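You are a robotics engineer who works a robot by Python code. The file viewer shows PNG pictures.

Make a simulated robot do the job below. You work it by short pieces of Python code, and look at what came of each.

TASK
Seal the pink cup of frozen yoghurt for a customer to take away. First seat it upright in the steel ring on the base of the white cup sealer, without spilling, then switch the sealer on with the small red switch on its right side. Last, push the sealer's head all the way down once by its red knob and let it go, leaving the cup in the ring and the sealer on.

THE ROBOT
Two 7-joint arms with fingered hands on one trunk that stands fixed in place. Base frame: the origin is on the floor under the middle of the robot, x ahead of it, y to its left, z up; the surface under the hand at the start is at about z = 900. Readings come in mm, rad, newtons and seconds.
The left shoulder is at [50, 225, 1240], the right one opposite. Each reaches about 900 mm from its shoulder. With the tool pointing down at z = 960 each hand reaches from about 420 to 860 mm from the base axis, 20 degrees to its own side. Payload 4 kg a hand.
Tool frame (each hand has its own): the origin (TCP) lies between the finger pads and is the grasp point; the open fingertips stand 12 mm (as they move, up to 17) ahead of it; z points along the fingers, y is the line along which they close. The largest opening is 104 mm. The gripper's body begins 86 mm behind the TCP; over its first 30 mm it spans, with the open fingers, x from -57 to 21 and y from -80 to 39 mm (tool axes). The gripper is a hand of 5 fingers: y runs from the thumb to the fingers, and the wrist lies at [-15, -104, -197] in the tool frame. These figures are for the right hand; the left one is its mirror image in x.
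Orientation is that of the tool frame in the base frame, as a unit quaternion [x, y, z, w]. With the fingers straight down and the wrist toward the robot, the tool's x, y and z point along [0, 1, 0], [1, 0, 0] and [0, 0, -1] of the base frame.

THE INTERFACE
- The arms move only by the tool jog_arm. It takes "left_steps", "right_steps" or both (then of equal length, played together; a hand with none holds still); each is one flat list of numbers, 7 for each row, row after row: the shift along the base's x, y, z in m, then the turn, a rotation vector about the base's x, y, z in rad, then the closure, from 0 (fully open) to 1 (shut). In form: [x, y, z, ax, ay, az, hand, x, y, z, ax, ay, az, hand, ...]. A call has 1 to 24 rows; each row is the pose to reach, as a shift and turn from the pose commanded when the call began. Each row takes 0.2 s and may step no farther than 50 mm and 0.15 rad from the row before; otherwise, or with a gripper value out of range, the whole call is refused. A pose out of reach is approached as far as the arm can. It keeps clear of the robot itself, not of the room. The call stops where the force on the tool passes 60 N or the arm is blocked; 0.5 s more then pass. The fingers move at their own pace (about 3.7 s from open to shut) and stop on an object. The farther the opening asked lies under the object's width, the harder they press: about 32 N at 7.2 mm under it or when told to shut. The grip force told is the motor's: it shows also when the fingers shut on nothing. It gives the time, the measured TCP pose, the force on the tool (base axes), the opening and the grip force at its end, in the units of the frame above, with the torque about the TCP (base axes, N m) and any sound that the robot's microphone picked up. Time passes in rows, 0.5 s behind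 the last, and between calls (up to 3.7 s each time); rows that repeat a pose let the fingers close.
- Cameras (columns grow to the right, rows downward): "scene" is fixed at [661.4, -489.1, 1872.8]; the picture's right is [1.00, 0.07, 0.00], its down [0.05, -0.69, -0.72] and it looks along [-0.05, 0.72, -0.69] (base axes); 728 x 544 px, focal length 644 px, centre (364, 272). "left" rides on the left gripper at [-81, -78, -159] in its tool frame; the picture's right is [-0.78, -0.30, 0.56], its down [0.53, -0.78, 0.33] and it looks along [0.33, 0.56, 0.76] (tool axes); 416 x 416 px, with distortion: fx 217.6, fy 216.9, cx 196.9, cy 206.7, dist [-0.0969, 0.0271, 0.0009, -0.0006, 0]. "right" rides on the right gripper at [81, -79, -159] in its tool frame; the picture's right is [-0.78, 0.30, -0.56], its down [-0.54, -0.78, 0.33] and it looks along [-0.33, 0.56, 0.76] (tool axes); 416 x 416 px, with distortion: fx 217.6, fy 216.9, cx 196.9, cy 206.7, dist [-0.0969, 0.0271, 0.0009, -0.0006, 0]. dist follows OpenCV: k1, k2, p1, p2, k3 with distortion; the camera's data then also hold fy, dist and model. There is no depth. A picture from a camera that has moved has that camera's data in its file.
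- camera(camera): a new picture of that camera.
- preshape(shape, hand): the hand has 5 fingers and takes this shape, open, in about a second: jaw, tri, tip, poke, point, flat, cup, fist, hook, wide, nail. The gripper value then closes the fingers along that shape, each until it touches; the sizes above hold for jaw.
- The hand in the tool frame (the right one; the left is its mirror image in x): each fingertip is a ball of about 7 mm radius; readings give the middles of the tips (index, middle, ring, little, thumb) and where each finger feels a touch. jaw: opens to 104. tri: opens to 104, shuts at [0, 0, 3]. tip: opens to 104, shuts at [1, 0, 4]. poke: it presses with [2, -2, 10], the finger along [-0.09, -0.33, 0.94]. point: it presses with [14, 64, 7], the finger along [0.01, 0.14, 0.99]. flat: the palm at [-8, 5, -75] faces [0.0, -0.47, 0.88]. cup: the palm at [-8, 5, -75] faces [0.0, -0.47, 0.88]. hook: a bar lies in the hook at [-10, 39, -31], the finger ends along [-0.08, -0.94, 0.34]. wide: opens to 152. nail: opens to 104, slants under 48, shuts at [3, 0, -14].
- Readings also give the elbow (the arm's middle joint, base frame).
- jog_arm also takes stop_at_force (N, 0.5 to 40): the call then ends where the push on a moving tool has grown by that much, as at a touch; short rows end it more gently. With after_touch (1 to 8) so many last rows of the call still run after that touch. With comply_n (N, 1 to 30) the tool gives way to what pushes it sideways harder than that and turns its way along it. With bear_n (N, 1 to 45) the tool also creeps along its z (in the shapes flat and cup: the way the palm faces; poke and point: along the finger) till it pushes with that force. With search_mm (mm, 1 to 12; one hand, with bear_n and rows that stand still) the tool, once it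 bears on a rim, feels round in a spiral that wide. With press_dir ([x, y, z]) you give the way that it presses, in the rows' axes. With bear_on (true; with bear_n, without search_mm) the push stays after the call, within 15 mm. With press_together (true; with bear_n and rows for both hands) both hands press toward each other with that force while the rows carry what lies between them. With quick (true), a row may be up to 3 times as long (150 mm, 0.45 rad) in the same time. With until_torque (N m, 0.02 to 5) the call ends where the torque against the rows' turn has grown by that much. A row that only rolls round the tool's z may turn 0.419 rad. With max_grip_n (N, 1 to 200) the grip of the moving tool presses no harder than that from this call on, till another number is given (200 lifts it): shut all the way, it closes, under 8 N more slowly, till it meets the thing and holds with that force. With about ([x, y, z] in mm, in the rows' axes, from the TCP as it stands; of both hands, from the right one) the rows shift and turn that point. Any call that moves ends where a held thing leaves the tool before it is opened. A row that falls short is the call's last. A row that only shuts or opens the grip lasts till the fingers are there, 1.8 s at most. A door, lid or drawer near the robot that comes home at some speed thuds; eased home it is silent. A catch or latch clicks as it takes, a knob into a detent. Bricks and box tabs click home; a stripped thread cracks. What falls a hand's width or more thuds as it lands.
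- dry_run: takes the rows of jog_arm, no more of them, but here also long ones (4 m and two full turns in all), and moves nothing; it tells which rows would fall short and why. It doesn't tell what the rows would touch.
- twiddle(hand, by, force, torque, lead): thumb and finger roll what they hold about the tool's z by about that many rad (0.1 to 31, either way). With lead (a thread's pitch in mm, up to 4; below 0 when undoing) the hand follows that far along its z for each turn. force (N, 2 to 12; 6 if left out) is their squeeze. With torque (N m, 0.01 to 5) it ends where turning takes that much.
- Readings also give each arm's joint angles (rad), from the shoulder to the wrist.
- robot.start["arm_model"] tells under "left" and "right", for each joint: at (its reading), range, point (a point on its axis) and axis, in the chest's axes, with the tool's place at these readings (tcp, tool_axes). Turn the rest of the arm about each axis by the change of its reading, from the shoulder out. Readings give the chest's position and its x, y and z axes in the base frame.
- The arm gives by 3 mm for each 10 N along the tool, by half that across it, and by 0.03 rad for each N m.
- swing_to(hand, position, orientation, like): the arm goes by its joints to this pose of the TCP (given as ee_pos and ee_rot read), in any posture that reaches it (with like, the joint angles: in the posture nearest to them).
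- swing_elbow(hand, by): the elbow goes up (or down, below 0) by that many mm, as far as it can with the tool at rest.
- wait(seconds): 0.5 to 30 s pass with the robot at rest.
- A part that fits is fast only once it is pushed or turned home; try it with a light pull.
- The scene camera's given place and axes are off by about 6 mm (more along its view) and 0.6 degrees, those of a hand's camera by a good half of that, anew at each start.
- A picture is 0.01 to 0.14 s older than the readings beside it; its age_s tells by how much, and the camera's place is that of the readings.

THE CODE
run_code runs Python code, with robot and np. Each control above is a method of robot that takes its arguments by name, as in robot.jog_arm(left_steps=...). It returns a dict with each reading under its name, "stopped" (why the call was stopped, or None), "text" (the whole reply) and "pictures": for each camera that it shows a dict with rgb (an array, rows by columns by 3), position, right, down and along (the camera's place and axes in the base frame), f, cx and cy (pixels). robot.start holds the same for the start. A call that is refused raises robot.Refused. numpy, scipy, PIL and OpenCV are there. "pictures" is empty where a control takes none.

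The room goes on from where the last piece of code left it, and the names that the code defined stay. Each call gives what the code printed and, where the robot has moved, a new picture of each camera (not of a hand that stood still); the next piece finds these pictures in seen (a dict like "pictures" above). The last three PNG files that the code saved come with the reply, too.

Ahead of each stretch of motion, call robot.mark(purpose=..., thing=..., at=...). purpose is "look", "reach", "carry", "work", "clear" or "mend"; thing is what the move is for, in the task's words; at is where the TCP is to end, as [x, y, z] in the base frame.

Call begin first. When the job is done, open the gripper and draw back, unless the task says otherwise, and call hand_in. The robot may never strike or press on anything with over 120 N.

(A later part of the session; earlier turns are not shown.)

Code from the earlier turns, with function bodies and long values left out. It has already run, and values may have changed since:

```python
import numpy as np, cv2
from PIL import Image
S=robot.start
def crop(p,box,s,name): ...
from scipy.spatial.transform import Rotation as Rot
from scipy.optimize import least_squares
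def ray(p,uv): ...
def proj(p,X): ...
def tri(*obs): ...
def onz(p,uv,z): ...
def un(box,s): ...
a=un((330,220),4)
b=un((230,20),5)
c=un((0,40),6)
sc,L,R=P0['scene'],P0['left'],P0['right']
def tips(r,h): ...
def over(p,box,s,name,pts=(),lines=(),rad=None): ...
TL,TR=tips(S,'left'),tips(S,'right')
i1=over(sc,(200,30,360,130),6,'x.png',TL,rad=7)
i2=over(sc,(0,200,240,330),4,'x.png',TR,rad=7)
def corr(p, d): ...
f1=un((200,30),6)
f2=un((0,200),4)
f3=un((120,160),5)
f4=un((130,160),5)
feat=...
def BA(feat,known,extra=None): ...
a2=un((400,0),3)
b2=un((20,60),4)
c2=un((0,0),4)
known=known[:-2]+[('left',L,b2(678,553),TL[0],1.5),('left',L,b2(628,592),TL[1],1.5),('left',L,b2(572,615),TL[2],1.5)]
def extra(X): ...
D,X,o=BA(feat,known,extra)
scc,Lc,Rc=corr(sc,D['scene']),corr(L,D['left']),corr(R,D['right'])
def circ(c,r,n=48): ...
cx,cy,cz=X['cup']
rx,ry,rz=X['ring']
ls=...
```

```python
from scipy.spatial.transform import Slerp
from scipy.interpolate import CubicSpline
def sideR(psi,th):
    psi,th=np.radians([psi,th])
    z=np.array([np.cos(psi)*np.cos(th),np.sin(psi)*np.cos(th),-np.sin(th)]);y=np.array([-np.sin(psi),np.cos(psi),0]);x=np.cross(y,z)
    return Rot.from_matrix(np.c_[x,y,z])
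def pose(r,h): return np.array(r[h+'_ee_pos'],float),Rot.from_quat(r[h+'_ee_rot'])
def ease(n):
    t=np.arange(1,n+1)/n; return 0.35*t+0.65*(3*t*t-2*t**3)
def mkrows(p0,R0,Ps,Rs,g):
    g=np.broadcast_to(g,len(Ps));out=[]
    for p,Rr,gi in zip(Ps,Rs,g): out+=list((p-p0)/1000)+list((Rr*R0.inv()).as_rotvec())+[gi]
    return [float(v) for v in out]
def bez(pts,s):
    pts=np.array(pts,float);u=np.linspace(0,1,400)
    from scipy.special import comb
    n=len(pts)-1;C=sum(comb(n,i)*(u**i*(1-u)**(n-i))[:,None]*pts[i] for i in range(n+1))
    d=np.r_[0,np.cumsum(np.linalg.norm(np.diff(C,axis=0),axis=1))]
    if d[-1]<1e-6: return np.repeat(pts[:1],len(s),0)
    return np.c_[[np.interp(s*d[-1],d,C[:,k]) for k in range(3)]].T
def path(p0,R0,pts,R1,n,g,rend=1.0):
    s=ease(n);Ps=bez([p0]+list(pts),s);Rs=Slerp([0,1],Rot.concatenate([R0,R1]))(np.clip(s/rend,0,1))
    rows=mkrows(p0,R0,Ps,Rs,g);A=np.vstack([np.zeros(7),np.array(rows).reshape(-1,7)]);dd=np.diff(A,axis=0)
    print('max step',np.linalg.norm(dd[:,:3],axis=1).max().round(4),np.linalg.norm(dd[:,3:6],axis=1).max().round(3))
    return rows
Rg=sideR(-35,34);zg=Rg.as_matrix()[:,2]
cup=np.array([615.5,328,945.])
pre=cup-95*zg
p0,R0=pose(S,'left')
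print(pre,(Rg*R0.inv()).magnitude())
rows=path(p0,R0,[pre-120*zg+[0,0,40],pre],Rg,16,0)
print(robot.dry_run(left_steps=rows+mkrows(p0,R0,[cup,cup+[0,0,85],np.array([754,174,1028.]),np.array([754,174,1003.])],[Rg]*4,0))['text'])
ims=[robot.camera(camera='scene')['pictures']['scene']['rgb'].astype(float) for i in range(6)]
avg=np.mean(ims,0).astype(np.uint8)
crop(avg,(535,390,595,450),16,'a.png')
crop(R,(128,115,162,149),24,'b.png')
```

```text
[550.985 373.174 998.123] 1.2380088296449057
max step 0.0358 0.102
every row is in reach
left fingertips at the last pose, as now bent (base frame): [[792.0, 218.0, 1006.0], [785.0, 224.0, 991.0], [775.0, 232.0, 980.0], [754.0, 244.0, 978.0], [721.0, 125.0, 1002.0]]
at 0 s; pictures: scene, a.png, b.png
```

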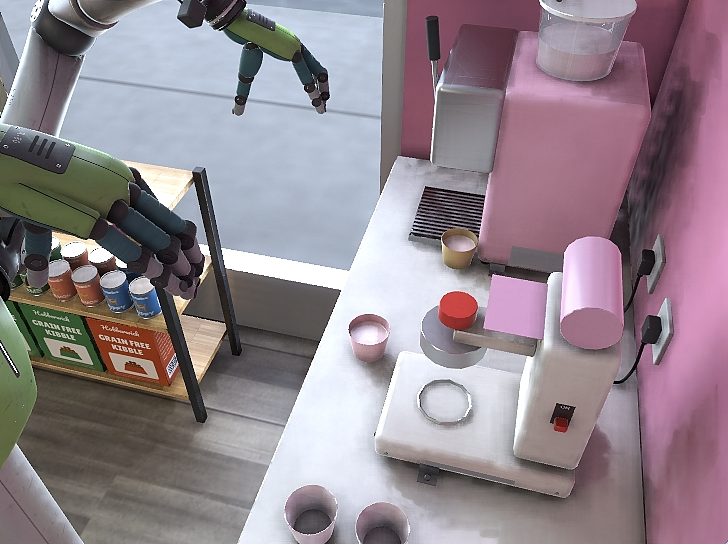

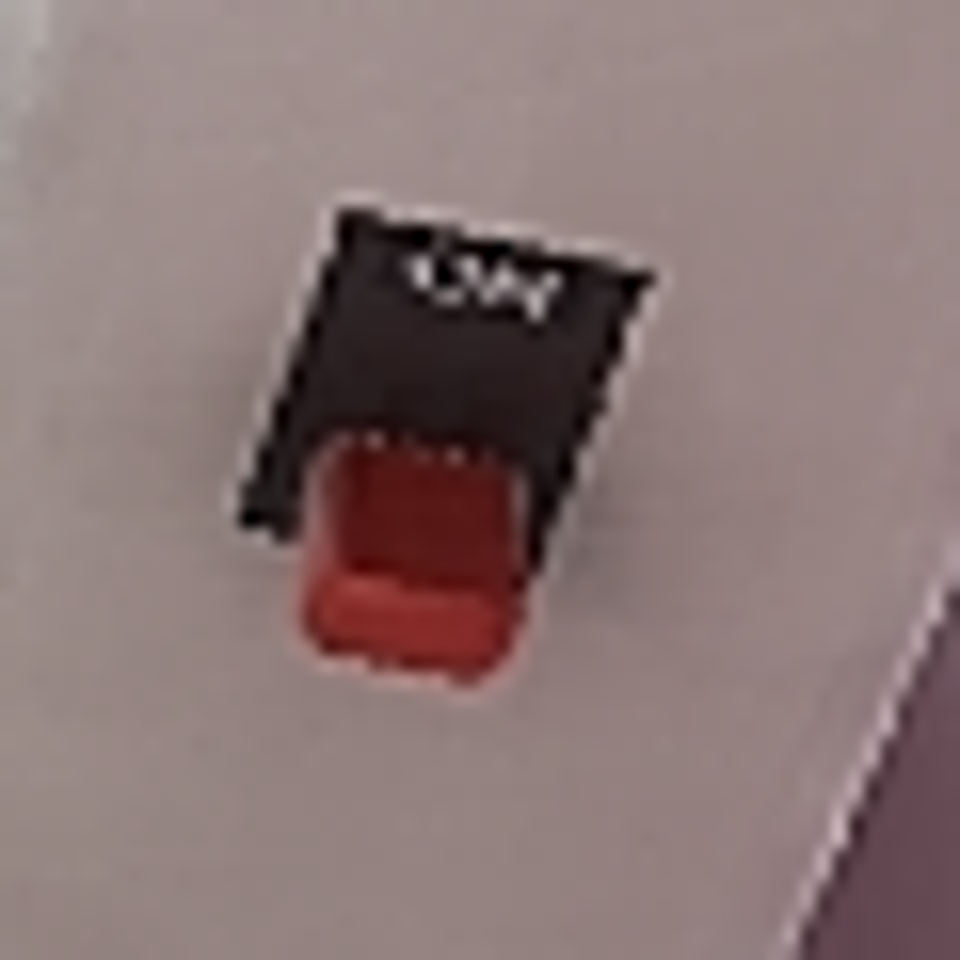

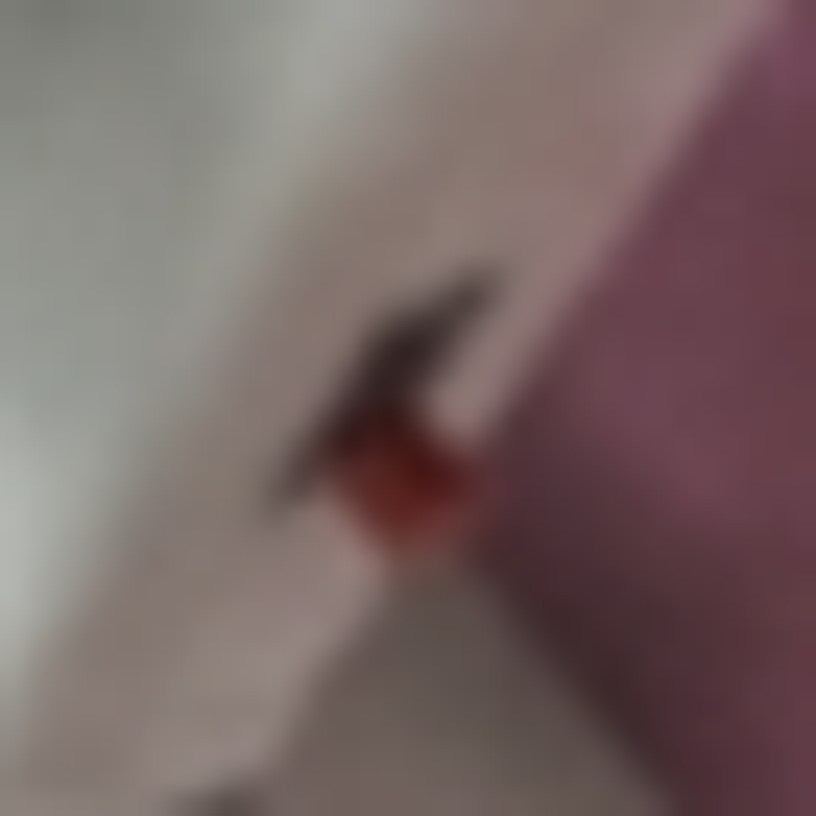

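```python
def brief(r,h):
    print('stopped:',r['stopped'])
    for l in r['text'].split('\n'):
        if not l.startswith(('right_' if h=='left' else 'left_','chest')): print(l)
robot.mark(purpose='reach',thing='pink cup of frozen yoghurt',at=[float(v) for v in cup])
r=robot.preshape(shape='tri',hand='left')
p0,R0=pose(r,'left')
r=robot.jog_arm(left_steps=path(p0,R0,[pre-90*zg+[0,0,40],pre],Rg,16,0))
brief(r,'left')
```

```text
max step 0.0353 0.102
stopped: None
time: 4.6
left_ee_pos: [552.4, 373.4, 998.8]
left_ee_rot: [0.267, 0.842, -0.142, 0.447]
left_force: [-0.8, 0.2, -0.2]
left_torque: [0.0, -0.04, -0.01]
left_grip_width: 102.0
left_grasp_force: 0.1
left_shape: tri
left_fingertips: [[-9.6, 58.0, 3.2], [8.1, 58.8, 3.5], [25.3, -6.8, -54.7], [36.2, -7.4, -61.4], [0.1, -59.8, 1.6]]
left_joint angles: [-0.091, 1.056, -0.065, 2.11, 0.276, -0.845, 2.068]
left_elbow: [51.3, 528.2, 1066.8]
left joints allow a turn about the tool's z of: [6.109, -1.92]
at 5 s; pictures: scene, left
```

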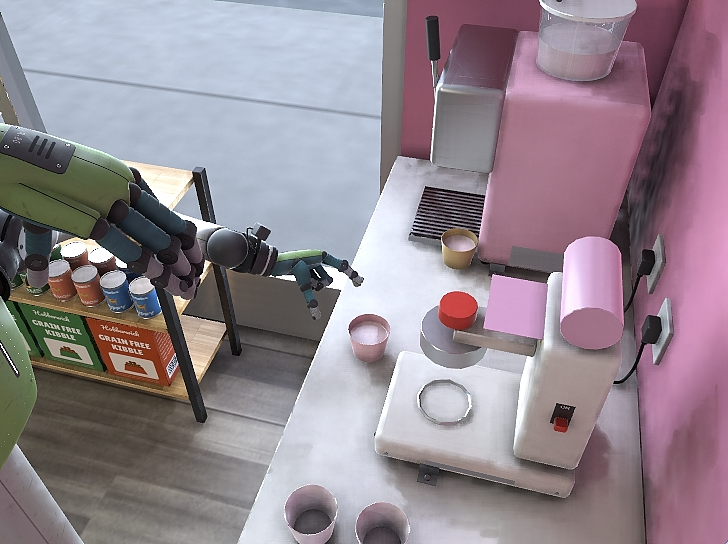

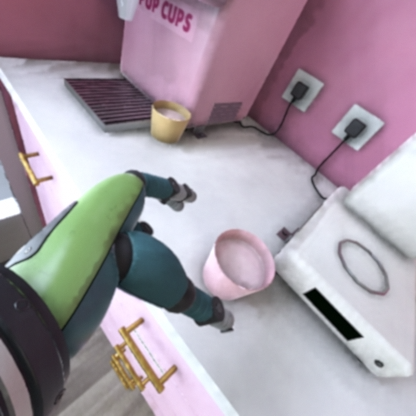

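```python
r1=r;P1=dict(seen)
L1=P1['left'];T1=tips(r1,'left')
over(corr(P1['scene'],D['scene']),(260,230,400,370),7,'a.png',T1,lines=ls)
over(corr(L1,D['left']),(130,160,416,400),4,'b.png',T1,lines=ls)
crop(L1,(50,0,416,200),3,'c.png')
```

```text
at 5 s; pictures: a.png, b.png, c.png
```

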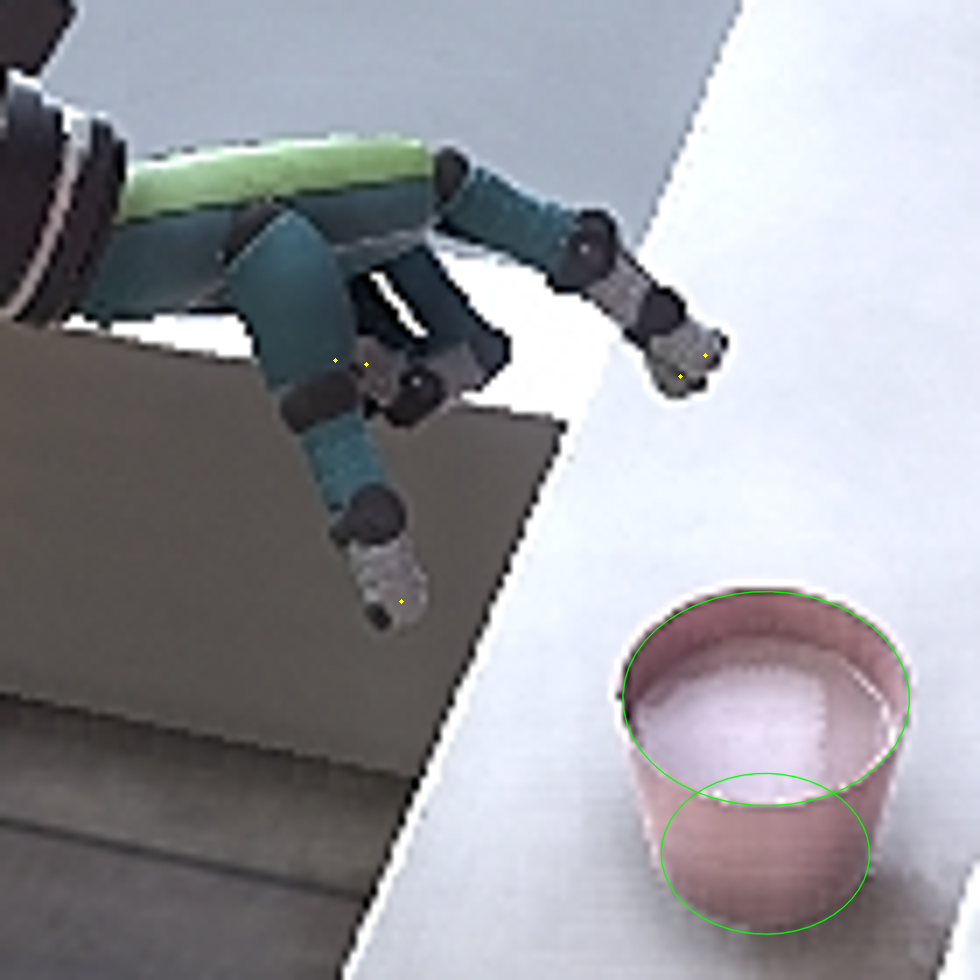

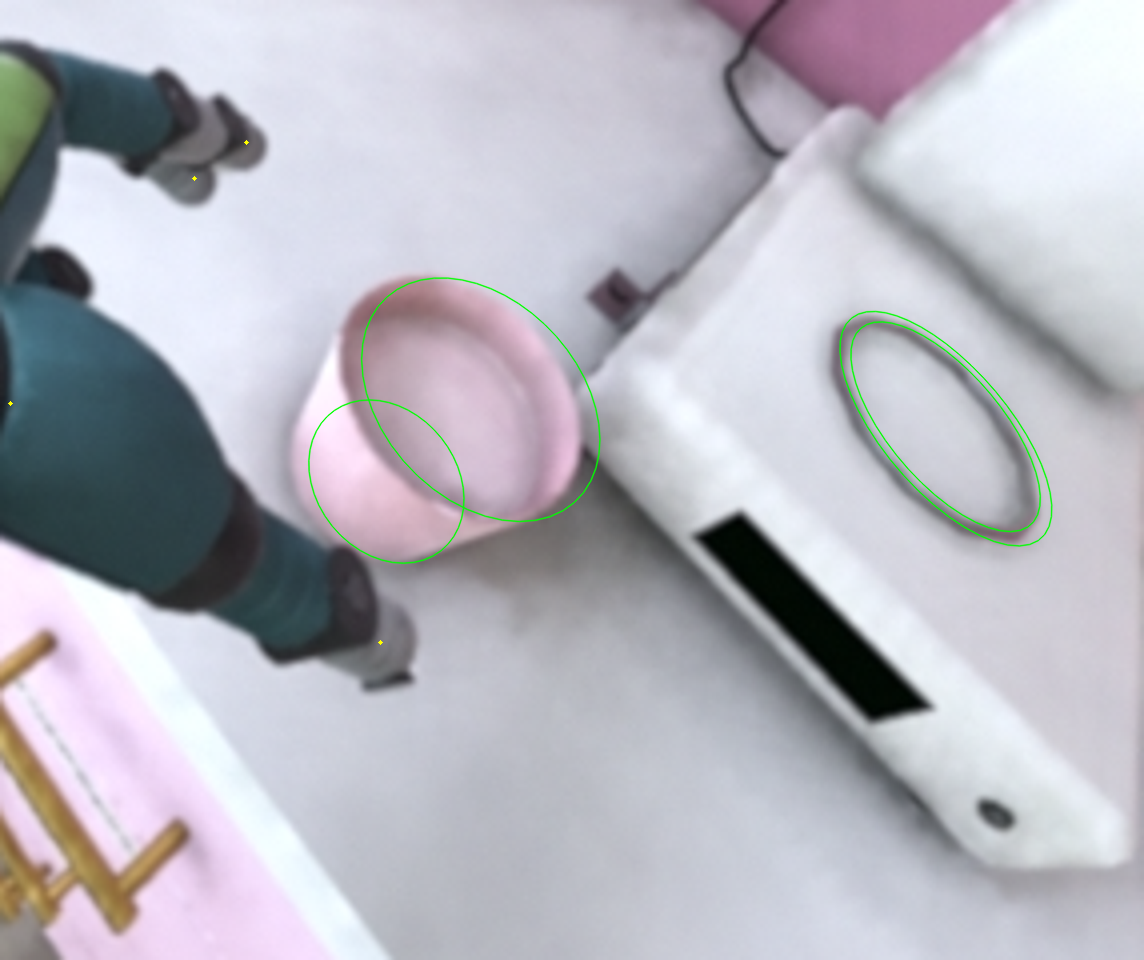

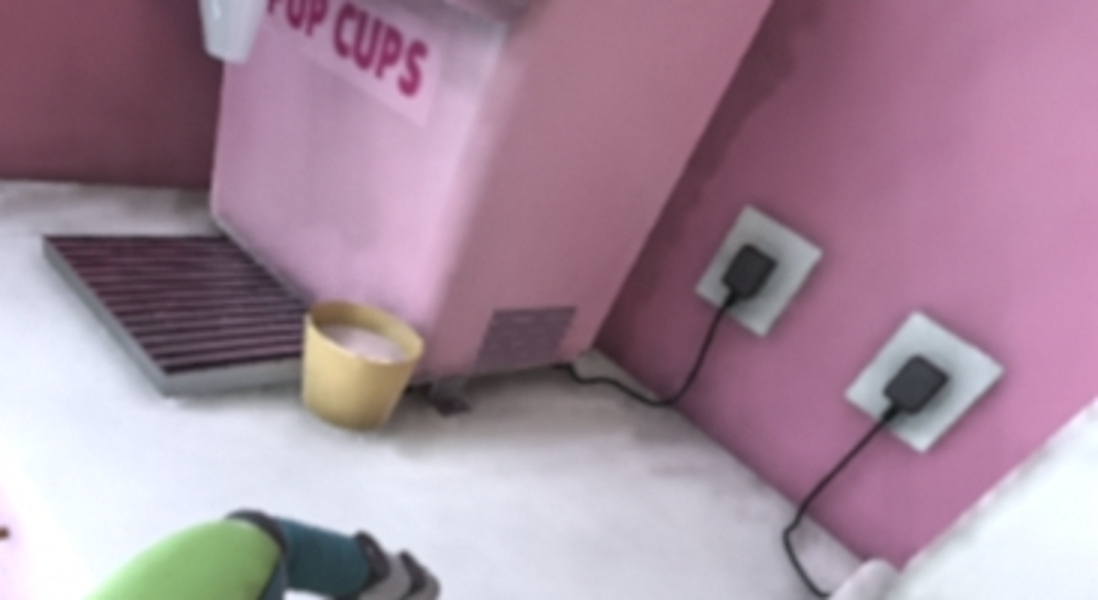

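```python
a3=un((260,230),7);b3=un((130,160),4);c3=un((50,0),3)
feat['s1'].append(('left',L1,c3(748,205)));feat['s2'].append(('left',L1,c3(762,337)))
feat['s3'].append(('left',L1,c3(917,310)));feat['s4'].append(('left',L1,c3(923,453)))
feat['tray'].append(('left',L1,c3(166,375)));feat['g1'].append(('left',L1,c3(493,310)));feat['g2'].append(('left',L1,c3(578,306)))
feat['cup'].append(('left',L1,b3(461,395)));feat['ring'].append(('left',L1,b3(935,421)))
feat['d1']=[('left',L1,b3(742,511)),('left',L,b(424,928)),('right',R,c(280,713))]
feat['d2']=[('left',L1,b3(935,706)),('left',L,b(581,891)),('right',R,c(370,818))]
feat['led']=[('left',L1,b3(996,814)),('left',L,b(657,882)),('right',R,c(409,881))]
known+=[('scene',sc,a3(703,357),T1[0],.7),('scene',sc,a3(677,375),T1[1],.7),('scene',sc,a3(400,603),T1[4],.7),('left',L1,b3(243,146),T1[0],1),('left',L1,b3(191,182),T1[1],1)]
D,X,o=BA(feat,known,extra)
print(D,o.cost)
for k in X: print(k,X[k].round(1))
scc,Lc,Rc=corr(sc,D['scene']),corr(L,D['left']),corr(R,D['right']);L1c=corr(L1,D['left'])
cx,cy,cz=X['cup'];rx,ry,rz=X['ring']
ls=[circ((cx,cy,cz),39),circ((cx,cy,900),29),circ((rx,ry,rz),47),circ((rx,ry,rz),43),circ((rx,ry,X['knob'][2]),28),circ((rx,ry,1150),51),circ((rx,ry,1118),51)]
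over(scc,(330,280,500,440),6,'a.png',T1,lines=ls)
over(L1c,(130,160,416,400),4,'b.png',T1,lines=ls)
p1,R1=pose(r1,'left')
pip,e=tri((scc,a3(485,355)),(L1c,b3(60,277)));print('PIP tool',R1.inv().apply(pip-p1),e)
def ontool(p,uv,pp,RR,xv):
    o,v=ray(p,uv);o=RR.inv().apply(o-pp);v=RR.inv().apply(v);return o+v*(xv-o[0])/v[0]
print(ontool(scc,a3(485,355),p1,R1,27),ontool(scc,a3(415,395),p1,R1,26))
```

```text
{'scene': array([ 0.009, -0.002,  0.001,  7.254, -1.275,  5.465]), 'left': array([-0.002, -0.004,  0.001,  2.718, -3.704,  4.004]), 'right': array([0.002, 0.002, 0.001, 4.636, 4.879, 0.132])} 32.031469099192016
knob [ 754.6  174.4 1199.3]
ring [754.6 174.9 962.3]
cup [615.8 330.5 958.3]
switch [ 905.3   51.2 1090.2]
f1 [ 805.4  220.9 1218.1]
f2 [ 785.3  113.1 1218. ]
f3 [ 862.6   99.9 1216.8]
f4 [ 882.4  206.1 1217.9]
bolt [728.2  65.  903.8]
g1 [903.4 574.1 976.1]
g2 [1019.7  553.2  974.9]
s1 [1154.2  495.3 1089.9]
s2 [1142.3  416.9 1006.2]
s3 [1123.9  322.7 1090.2]
s4 [1106.6  242.1 1007.6]
tray [686.1 666.5 916.7]
e1 [553.8 -31.4 960.6]
e2 [660.9 -51.2 959. ]
d1 [665.2 231.2 945.4]
d2 [650.3 155.1 947. ]
led [643.3 119.8 934.2]
PIP tool [ 24.107  24.944 -35.67 ] [array([ 0.3, -0.4]), array([-0. ,  1.2])]
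[ 27.     25.547 -35.492] [ 26.     -0.763 -38.973]
at 5 s; pictures: a.png, b.png
```

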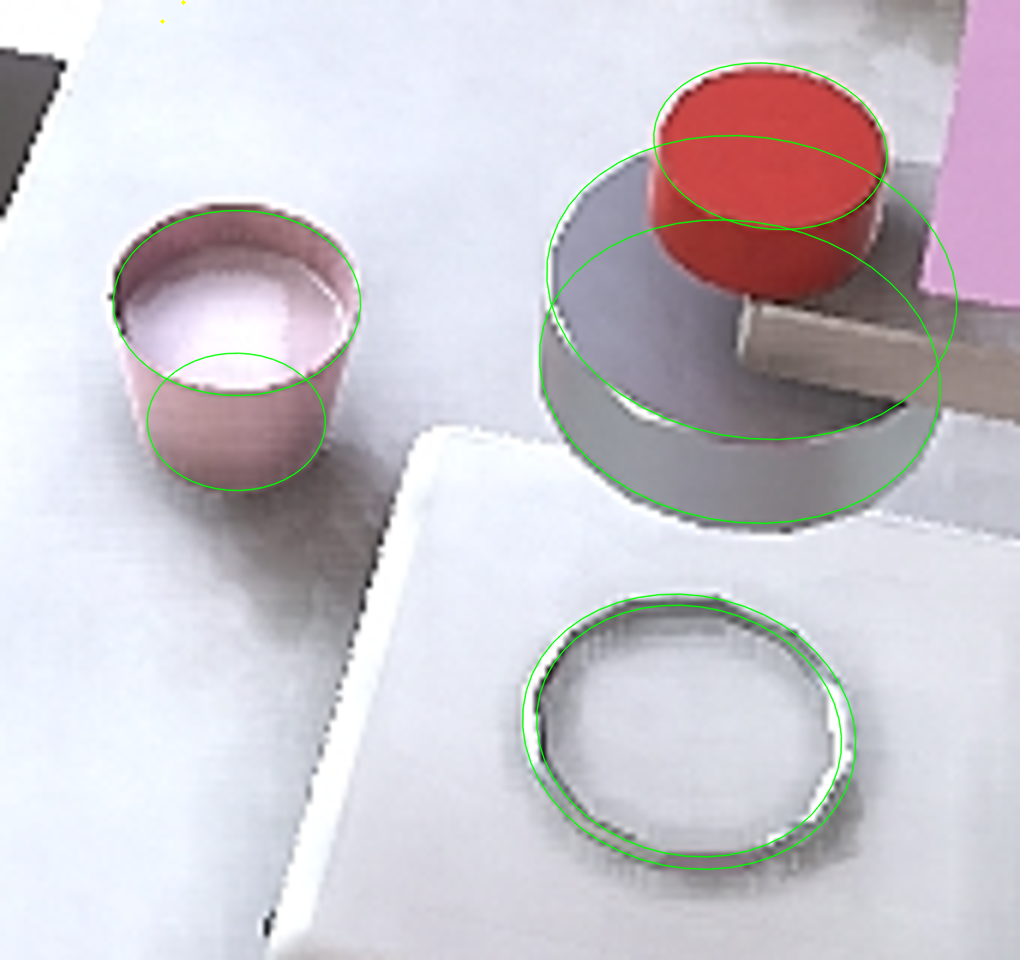

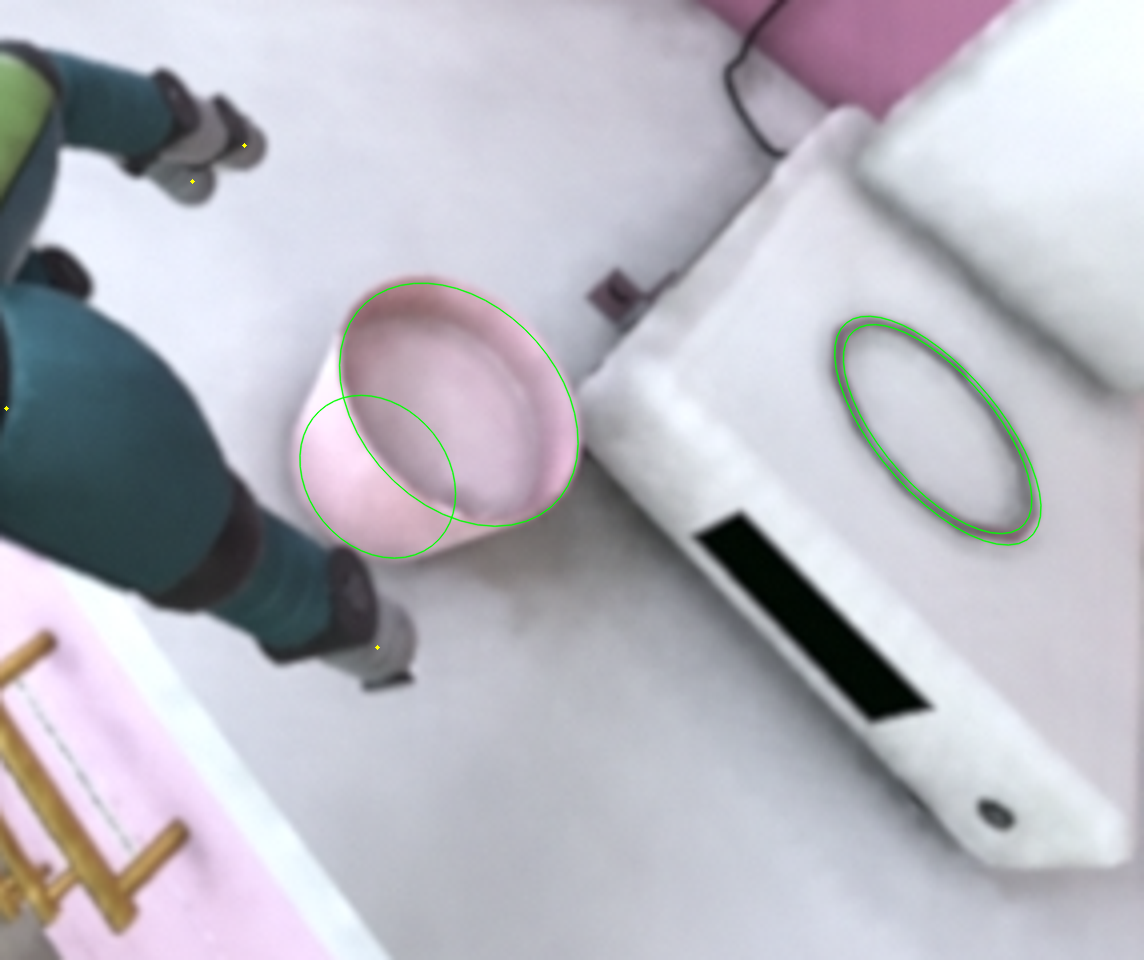

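```python
hd=np.array([np.cos(np.radians(-35)),np.sin(np.radians(-35)),0])
G=np.array([615.5,331,943.])-4*hd
robot.mark(purpose='reach',thing='pink cup of frozen yoghurt',at=[float(v) for v in G])
p0,R0=pose(r1,'left')
r=robot.jog_arm(left_steps=path(p0,R0,[G],Rg,7,0))
brief(r,'left')
if r['stopped'] is None and np.linalg.norm(r['left_force'])<3:
    r=robot.jog_arm(left_steps=[0,0,0,0,0,0,1],max_grip_n=9)
    brief(r,'left')
r2=r
```

```text
max step 0.0172 0.001
stopped: None
time: 6.4
left_ee_pos: [609.7, 333.9, 942.0]
left_ee_rot: [0.266, 0.842, -0.139, 0.449]
left_force: [-0.5, 0.1, 0.4]
left_torque: [0.0, -0.02, 0.0]
left_grip_width: 102.0
left_grasp_force: 0.1
left_shape: tri
left_fingertips: [[-9.6, 58.0, 3.2], [8.1, 58.8, 3.5], [25.3, -6.8, -54.7], [36.2, -7.4, -61.4], [0.1, -59.8, 1.6]]
left_joint angles: [0.155, 0.81, -0.304, 1.897, 0.108, -0.833, 2.0]
left_elbow: [105.5, 475.1, 1001.1]
left joints allow a turn about the tool's z of: [5.934, -2.094]
stopped: None
time: 8.5
left_ee_pos: [609.6, 333.9, 941.8]
left_ee_rot: [0.265, 0.842, -0.139, 0.449]
left_force: [0.4, 0.4, 0.3]
left_mean force: [0.12, 0.06, -0.01]
left_torque: [0.01, -0.03, 0.0]
left_grip_width: 65.4
left_grasp_force: 9.1
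left_shape: tri
left_fingertips: [[-9.4, 41.9, 3.5], [9.0, 39.1, 3.9], [25.0, -7.5, -58.6], [37.0, -9.6, -65.5], [0.4, -40.9, 3.1]]
left_touch: [[-8.8, 38.0, -1.4], [7.2, 34.5, 5.0], -, -, [-2.7, -35.4, 3.7]]
left_joint angles: [0.155, 0.81, -0.304, 1.897, 0.106, -0.833, 2.0]
left_elbow: [108.4, 472.0, 998.6]
left joints allow a turn about the tool's z of: [5.934, -2.094]
at 8 s; pictures: scene, left
```

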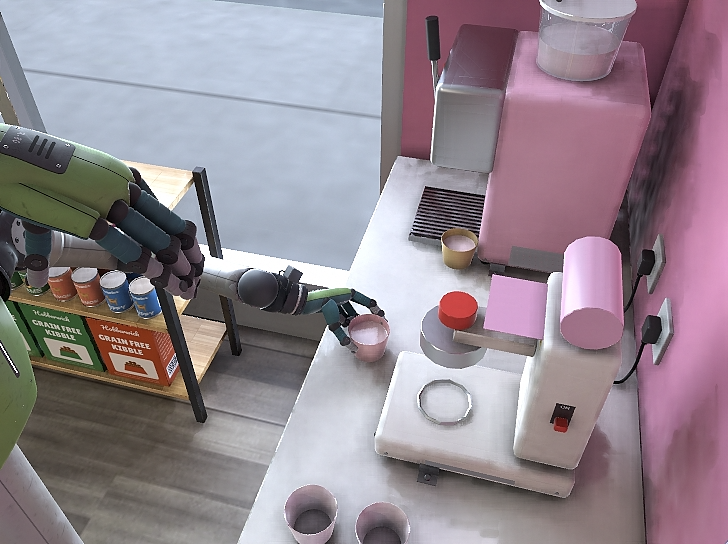

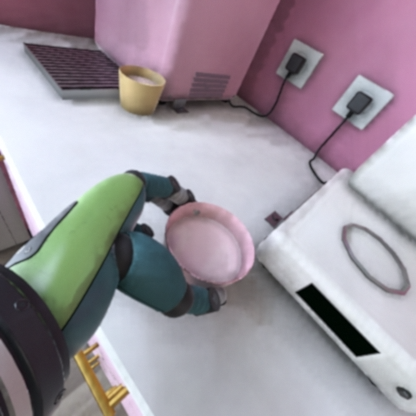

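```python
P2=dict(seen)
ls=[circ((615.5,331,959),39.5),circ((615.5,331,900),30),circ((rx,ry,rz),47),circ((rx,ry,rz),43)]
over(corr(P2['scene'],D['scene']),(260,250,420,380),6,'a.png',tips(r2,'left'),lines=ls)
over(corr(P2['left'],D['left']),(130,160,416,400),4,'b.png',tips(r2,'left'),lines=ls);
```

```text
at 8 s; pictures: a.png, b.png
```

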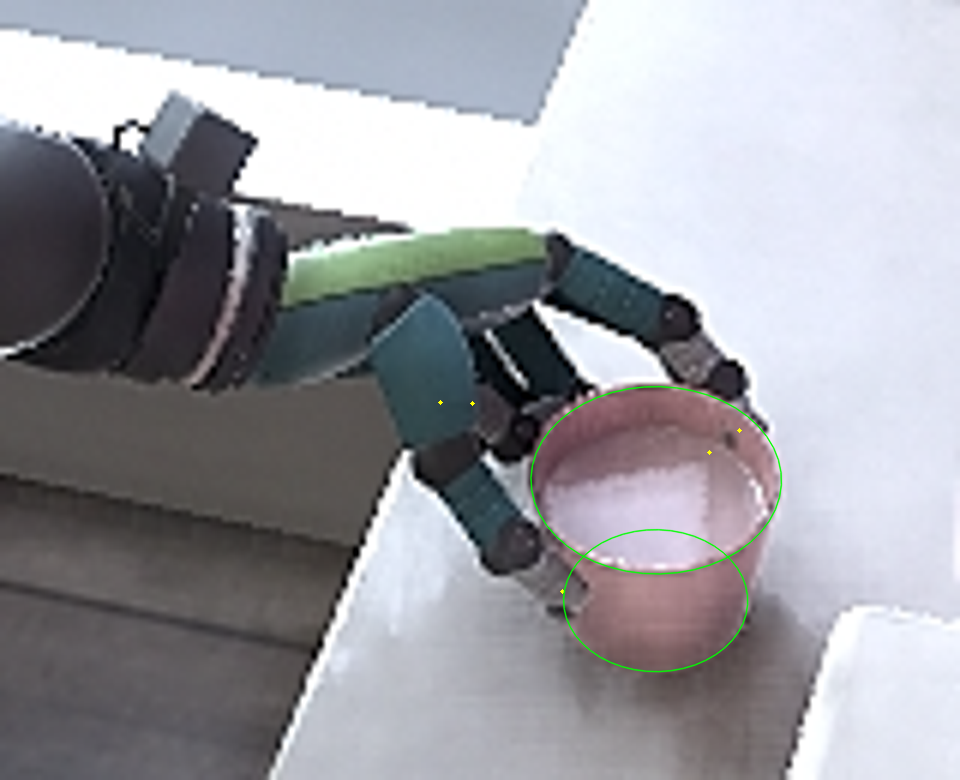

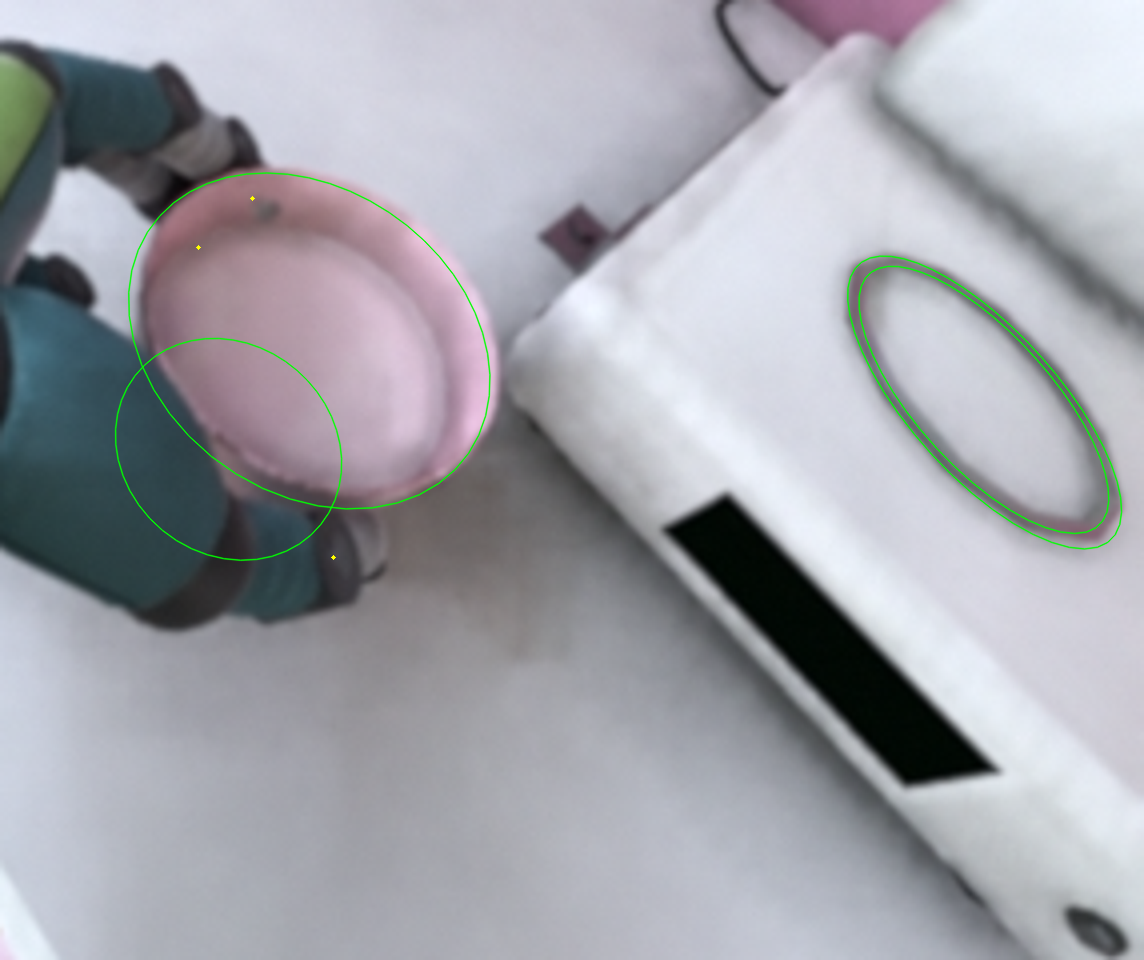

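```python
p0,R0=pose(r2,'left')
off=np.array([616,331,900.])-p0   # cup bottom from TCP
ringc=np.array([754.5,175.5,957.])
robot.mark(purpose='carry',thing='pink cup of frozen yoghurt',at=[float(v) for v in ringc-off])
top=ringc-off+[0,0,23]
pts=[p0+[0,0,75],p0+[0,0,105],p0+[10,-10,95],top+[-60,65,8],top]
Ps=bez([p0]+pts,ease(20));print((Ps+off).round(0))
r=robot.jog_arm(left_steps=path(p0,R0,pts,R0,20,1))
brief(r,'left');r3=r
```

```text
[[616. 331. 906.]
 [616. 331. 915.]
 [616. 331. 926.]
 [616. 331. 939.]
 [617. 330. 954.]
 [619. 328. 970.]
 [625. 322. 984.]
 [635. 309. 990.]
 [648. 295. 992.]
 [660. 281. 991.]
 [672. 267. 990.]
 [685. 253. 989.]
 [697. 240. 987.]
 [708. 227. 986.]
 [719. 215. 985.]
 [728. 204. 983.]
 [737. 195. 982.]
 [744. 187. 981.]
 [750. 180. 981.]
 [754. 176. 980.]]
max step 0.0188 0.0
stopped: None
time: 12.9
left_ee_pos: [749.1, 177.9, 1022.1]
left_ee_rot: [0.265, 0.842, -0.139, 0.449]
left_force: [1.6, 0.4, -1.9]
left_torque: [0.0, 0.0, -0.01]
left_grip_width: 66.3
left_grasp_force: 8.8
left_shape: tri
left_fingertips: [[-7.5, 41.7, 3.9], [9.0, 39.1, 3.9], [25.7, -4.7, -66.0], [37.5, -5.3, -70.4], [0.4, -40.9, 3.1]]
left_touch: [[-8.9, 37.5, -1.2], [7.1, 34.0, 5.3], -, -, [-1.4, -33.9, 4.8]]
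left_joint angles: [0.724, 0.386, -0.578, 1.552, -0.005, -1.093, 1.918]
left_elbow: [280.6, 347.2, 1006.1]
left joints allow a turn about the tool's z of: [6.283, -2.618]
at 13 s; pictures: scene, left
```

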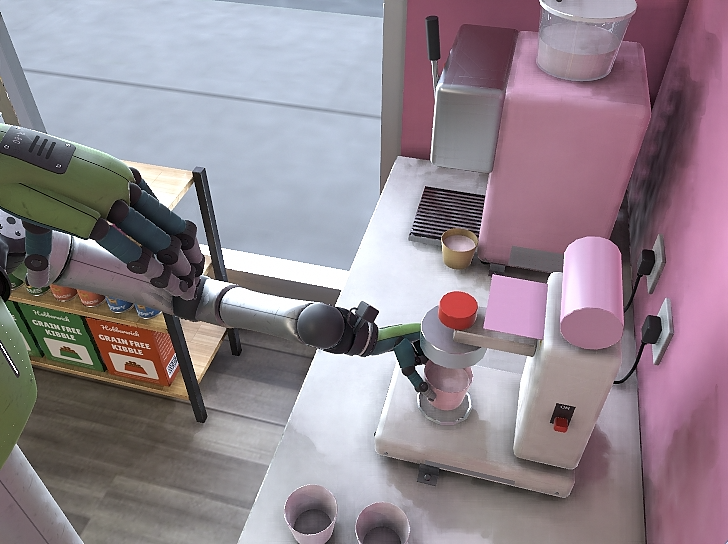

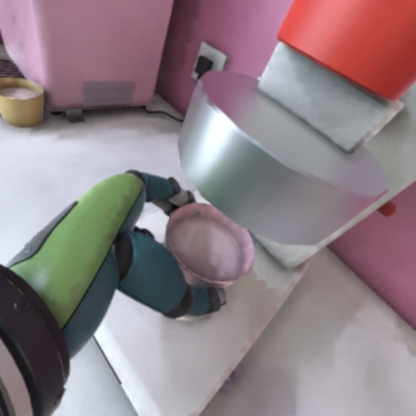

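```python
P3=dict(seen)
p3,R3=pose(r3,'left');cb=p3+off;print(cb)
ls=[circ(cb+[0,0,59.5],39.5),circ(cb,30),circ((rx,ry,rz),47),circ((rx,ry,rz),43),circ((rx,ry,1150),51),circ((rx,ry,1117),51)]
over(corr(P3['scene'],D['scene']),(380,290,500,440),7,'a.png',tips(r3,'left'),lines=ls)
over(corr(P3['left'],D['left']),(130,50,416,350),4,'b.png',list(tips(r3,'left'))+[X['switch']],lines=ls)
Rn=robot.camera(camera='right')['pictures']['right']
over(corr(Rn,D['right']),(30,90,130,190),9,'c.png',lines=ls);
```

```text
[755.5 175.  980.3]
at 13 s; pictures: a.png, b.png, c.png
```

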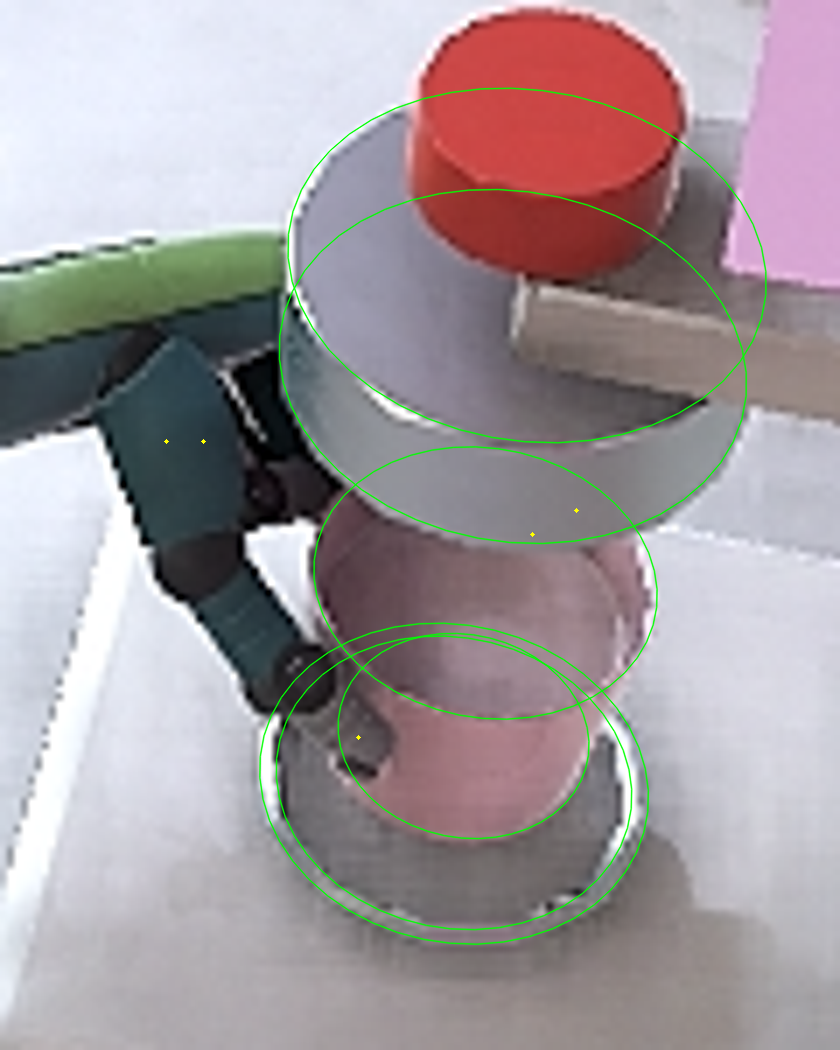

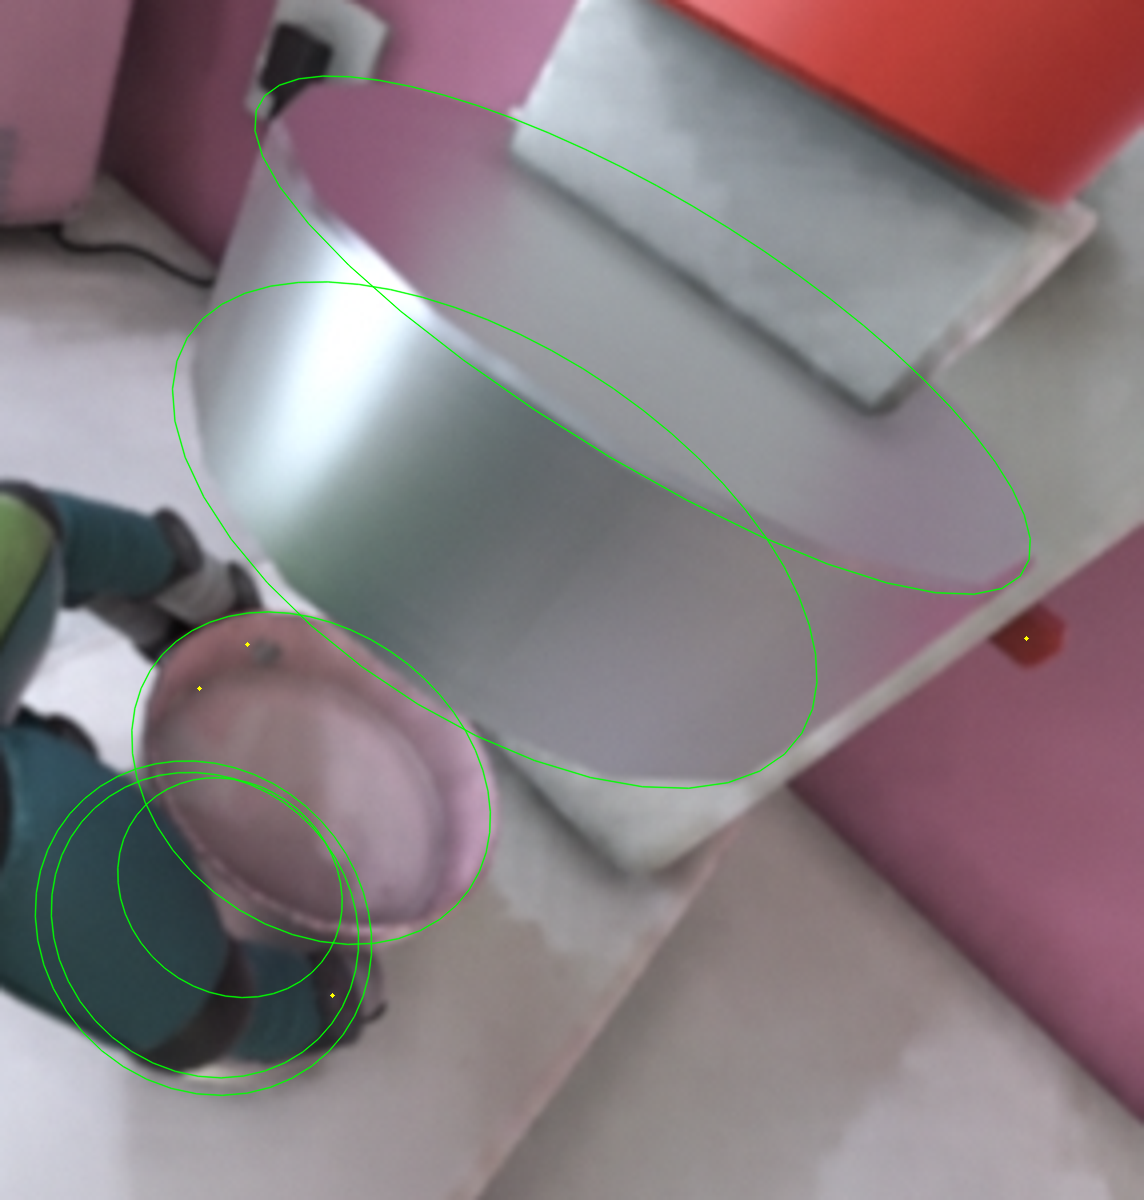

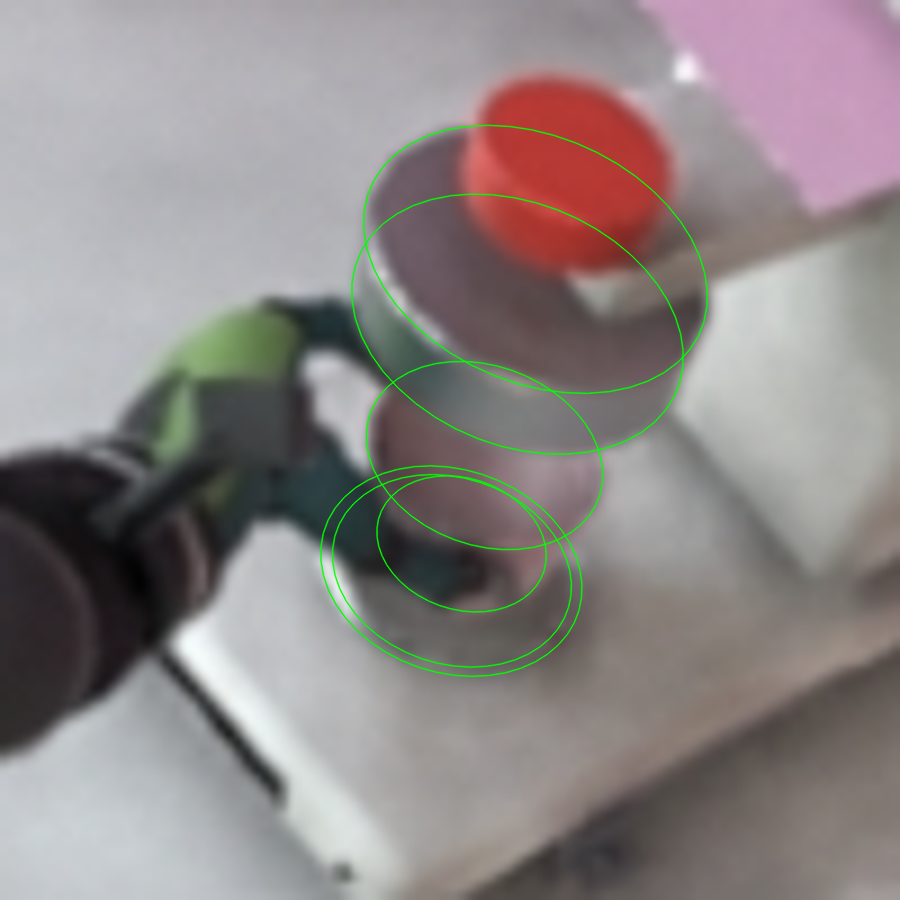

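```python
zs=[4,8,12,15.5,18,20,21.5,23,24.5,26,27.5,29,30.5]
rows=[]
for z in zs: rows+=[0,0,-z/1000,0,0,0,1]
r=robot.jog_arm(left_steps=rows,stop_at_force=3)
brief(r,'left');r4=r
```

```text
stopped: stopped in row 9 (left hand): the force on the tool changed by as much as was asked; the commanded pose now lies on the row's line, as far along as the tool got
time: 15.3
left_ee_pos: [749.4, 178.0, 1001.0]
left_ee_rot: [0.266, 0.841, -0.139, 0.45]
left_force: [0.0, -0.3, 1.0]
left_torque: [0.02, -0.05, 0.0]
left_grip_width: 66.2
left_grasp_force: 8.9
left_shape: tri
left_fingertips: [[-9.4, 41.2, 4.7], [8.0, 38.8, 3.3], [25.7, -4.7, -66.0], [37.5, -5.3, -70.4], [-0.5, -41.2, 3.1]]
left_touch: [[-9.0, 38.5, -1.1], [7.4, 33.9, 4.4], -, -, [-2.8, -35.1, 4.3]]
left_joint angles: [0.7, 0.386, -0.592, 1.527, -0.031, -1.049, 1.946]
left_elbow: [272.9, 346.0, 999.6]
left joints allow a turn about the tool's z of: [6.283, -2.618]
stopped in row 9 (left hand): the force on the tool changed by as much as was asked; the commanded pose now lies on the row's line, as far along as the tool got
at 15 s; pictures: scene, left
```

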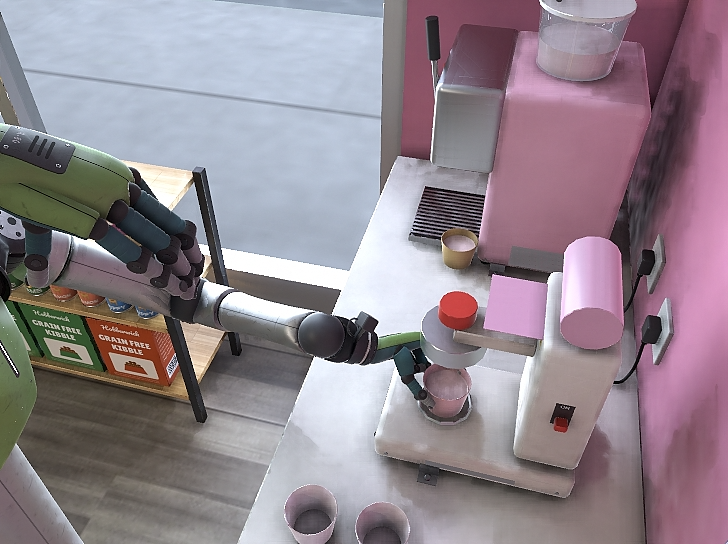

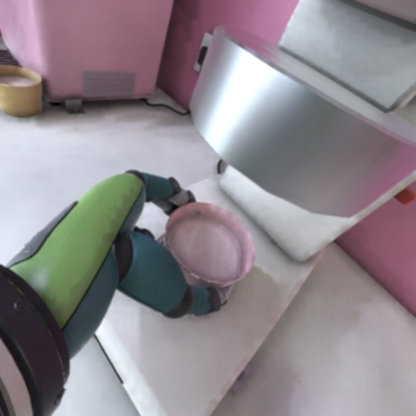

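```python
P4=dict(seen)
p4,R4=pose(r4,'left');cb=p4+off;print(cb)
ls=[circ(cb+[0,0,59.5],39.5),circ(cb,30),circ((rx,ry,rz),47),circ((rx,ry,rz),43)]
over(corr(P4['scene'],D['scene']),(390,340,490,440),8,'a.png',lines=ls)
def avgcam(n,k=6):
    ps=[robot.camera(camera=n)['pictures'][n] for i in range(k)]
    q=dict(ps[-1]);q['rgb']=np.mean([p['rgb'].astype(float) for p in ps],0).astype(np.uint8);return q
L4=avgcam('left')
crop(L4,(380,178,416,214),20,'b.png')
crop(P3['left'],(368,190,404,226),20,'c.png')
```

```text
[755.8 175.1 959.2]
at 15 s; pictures: a.png, b.png, c.png
```

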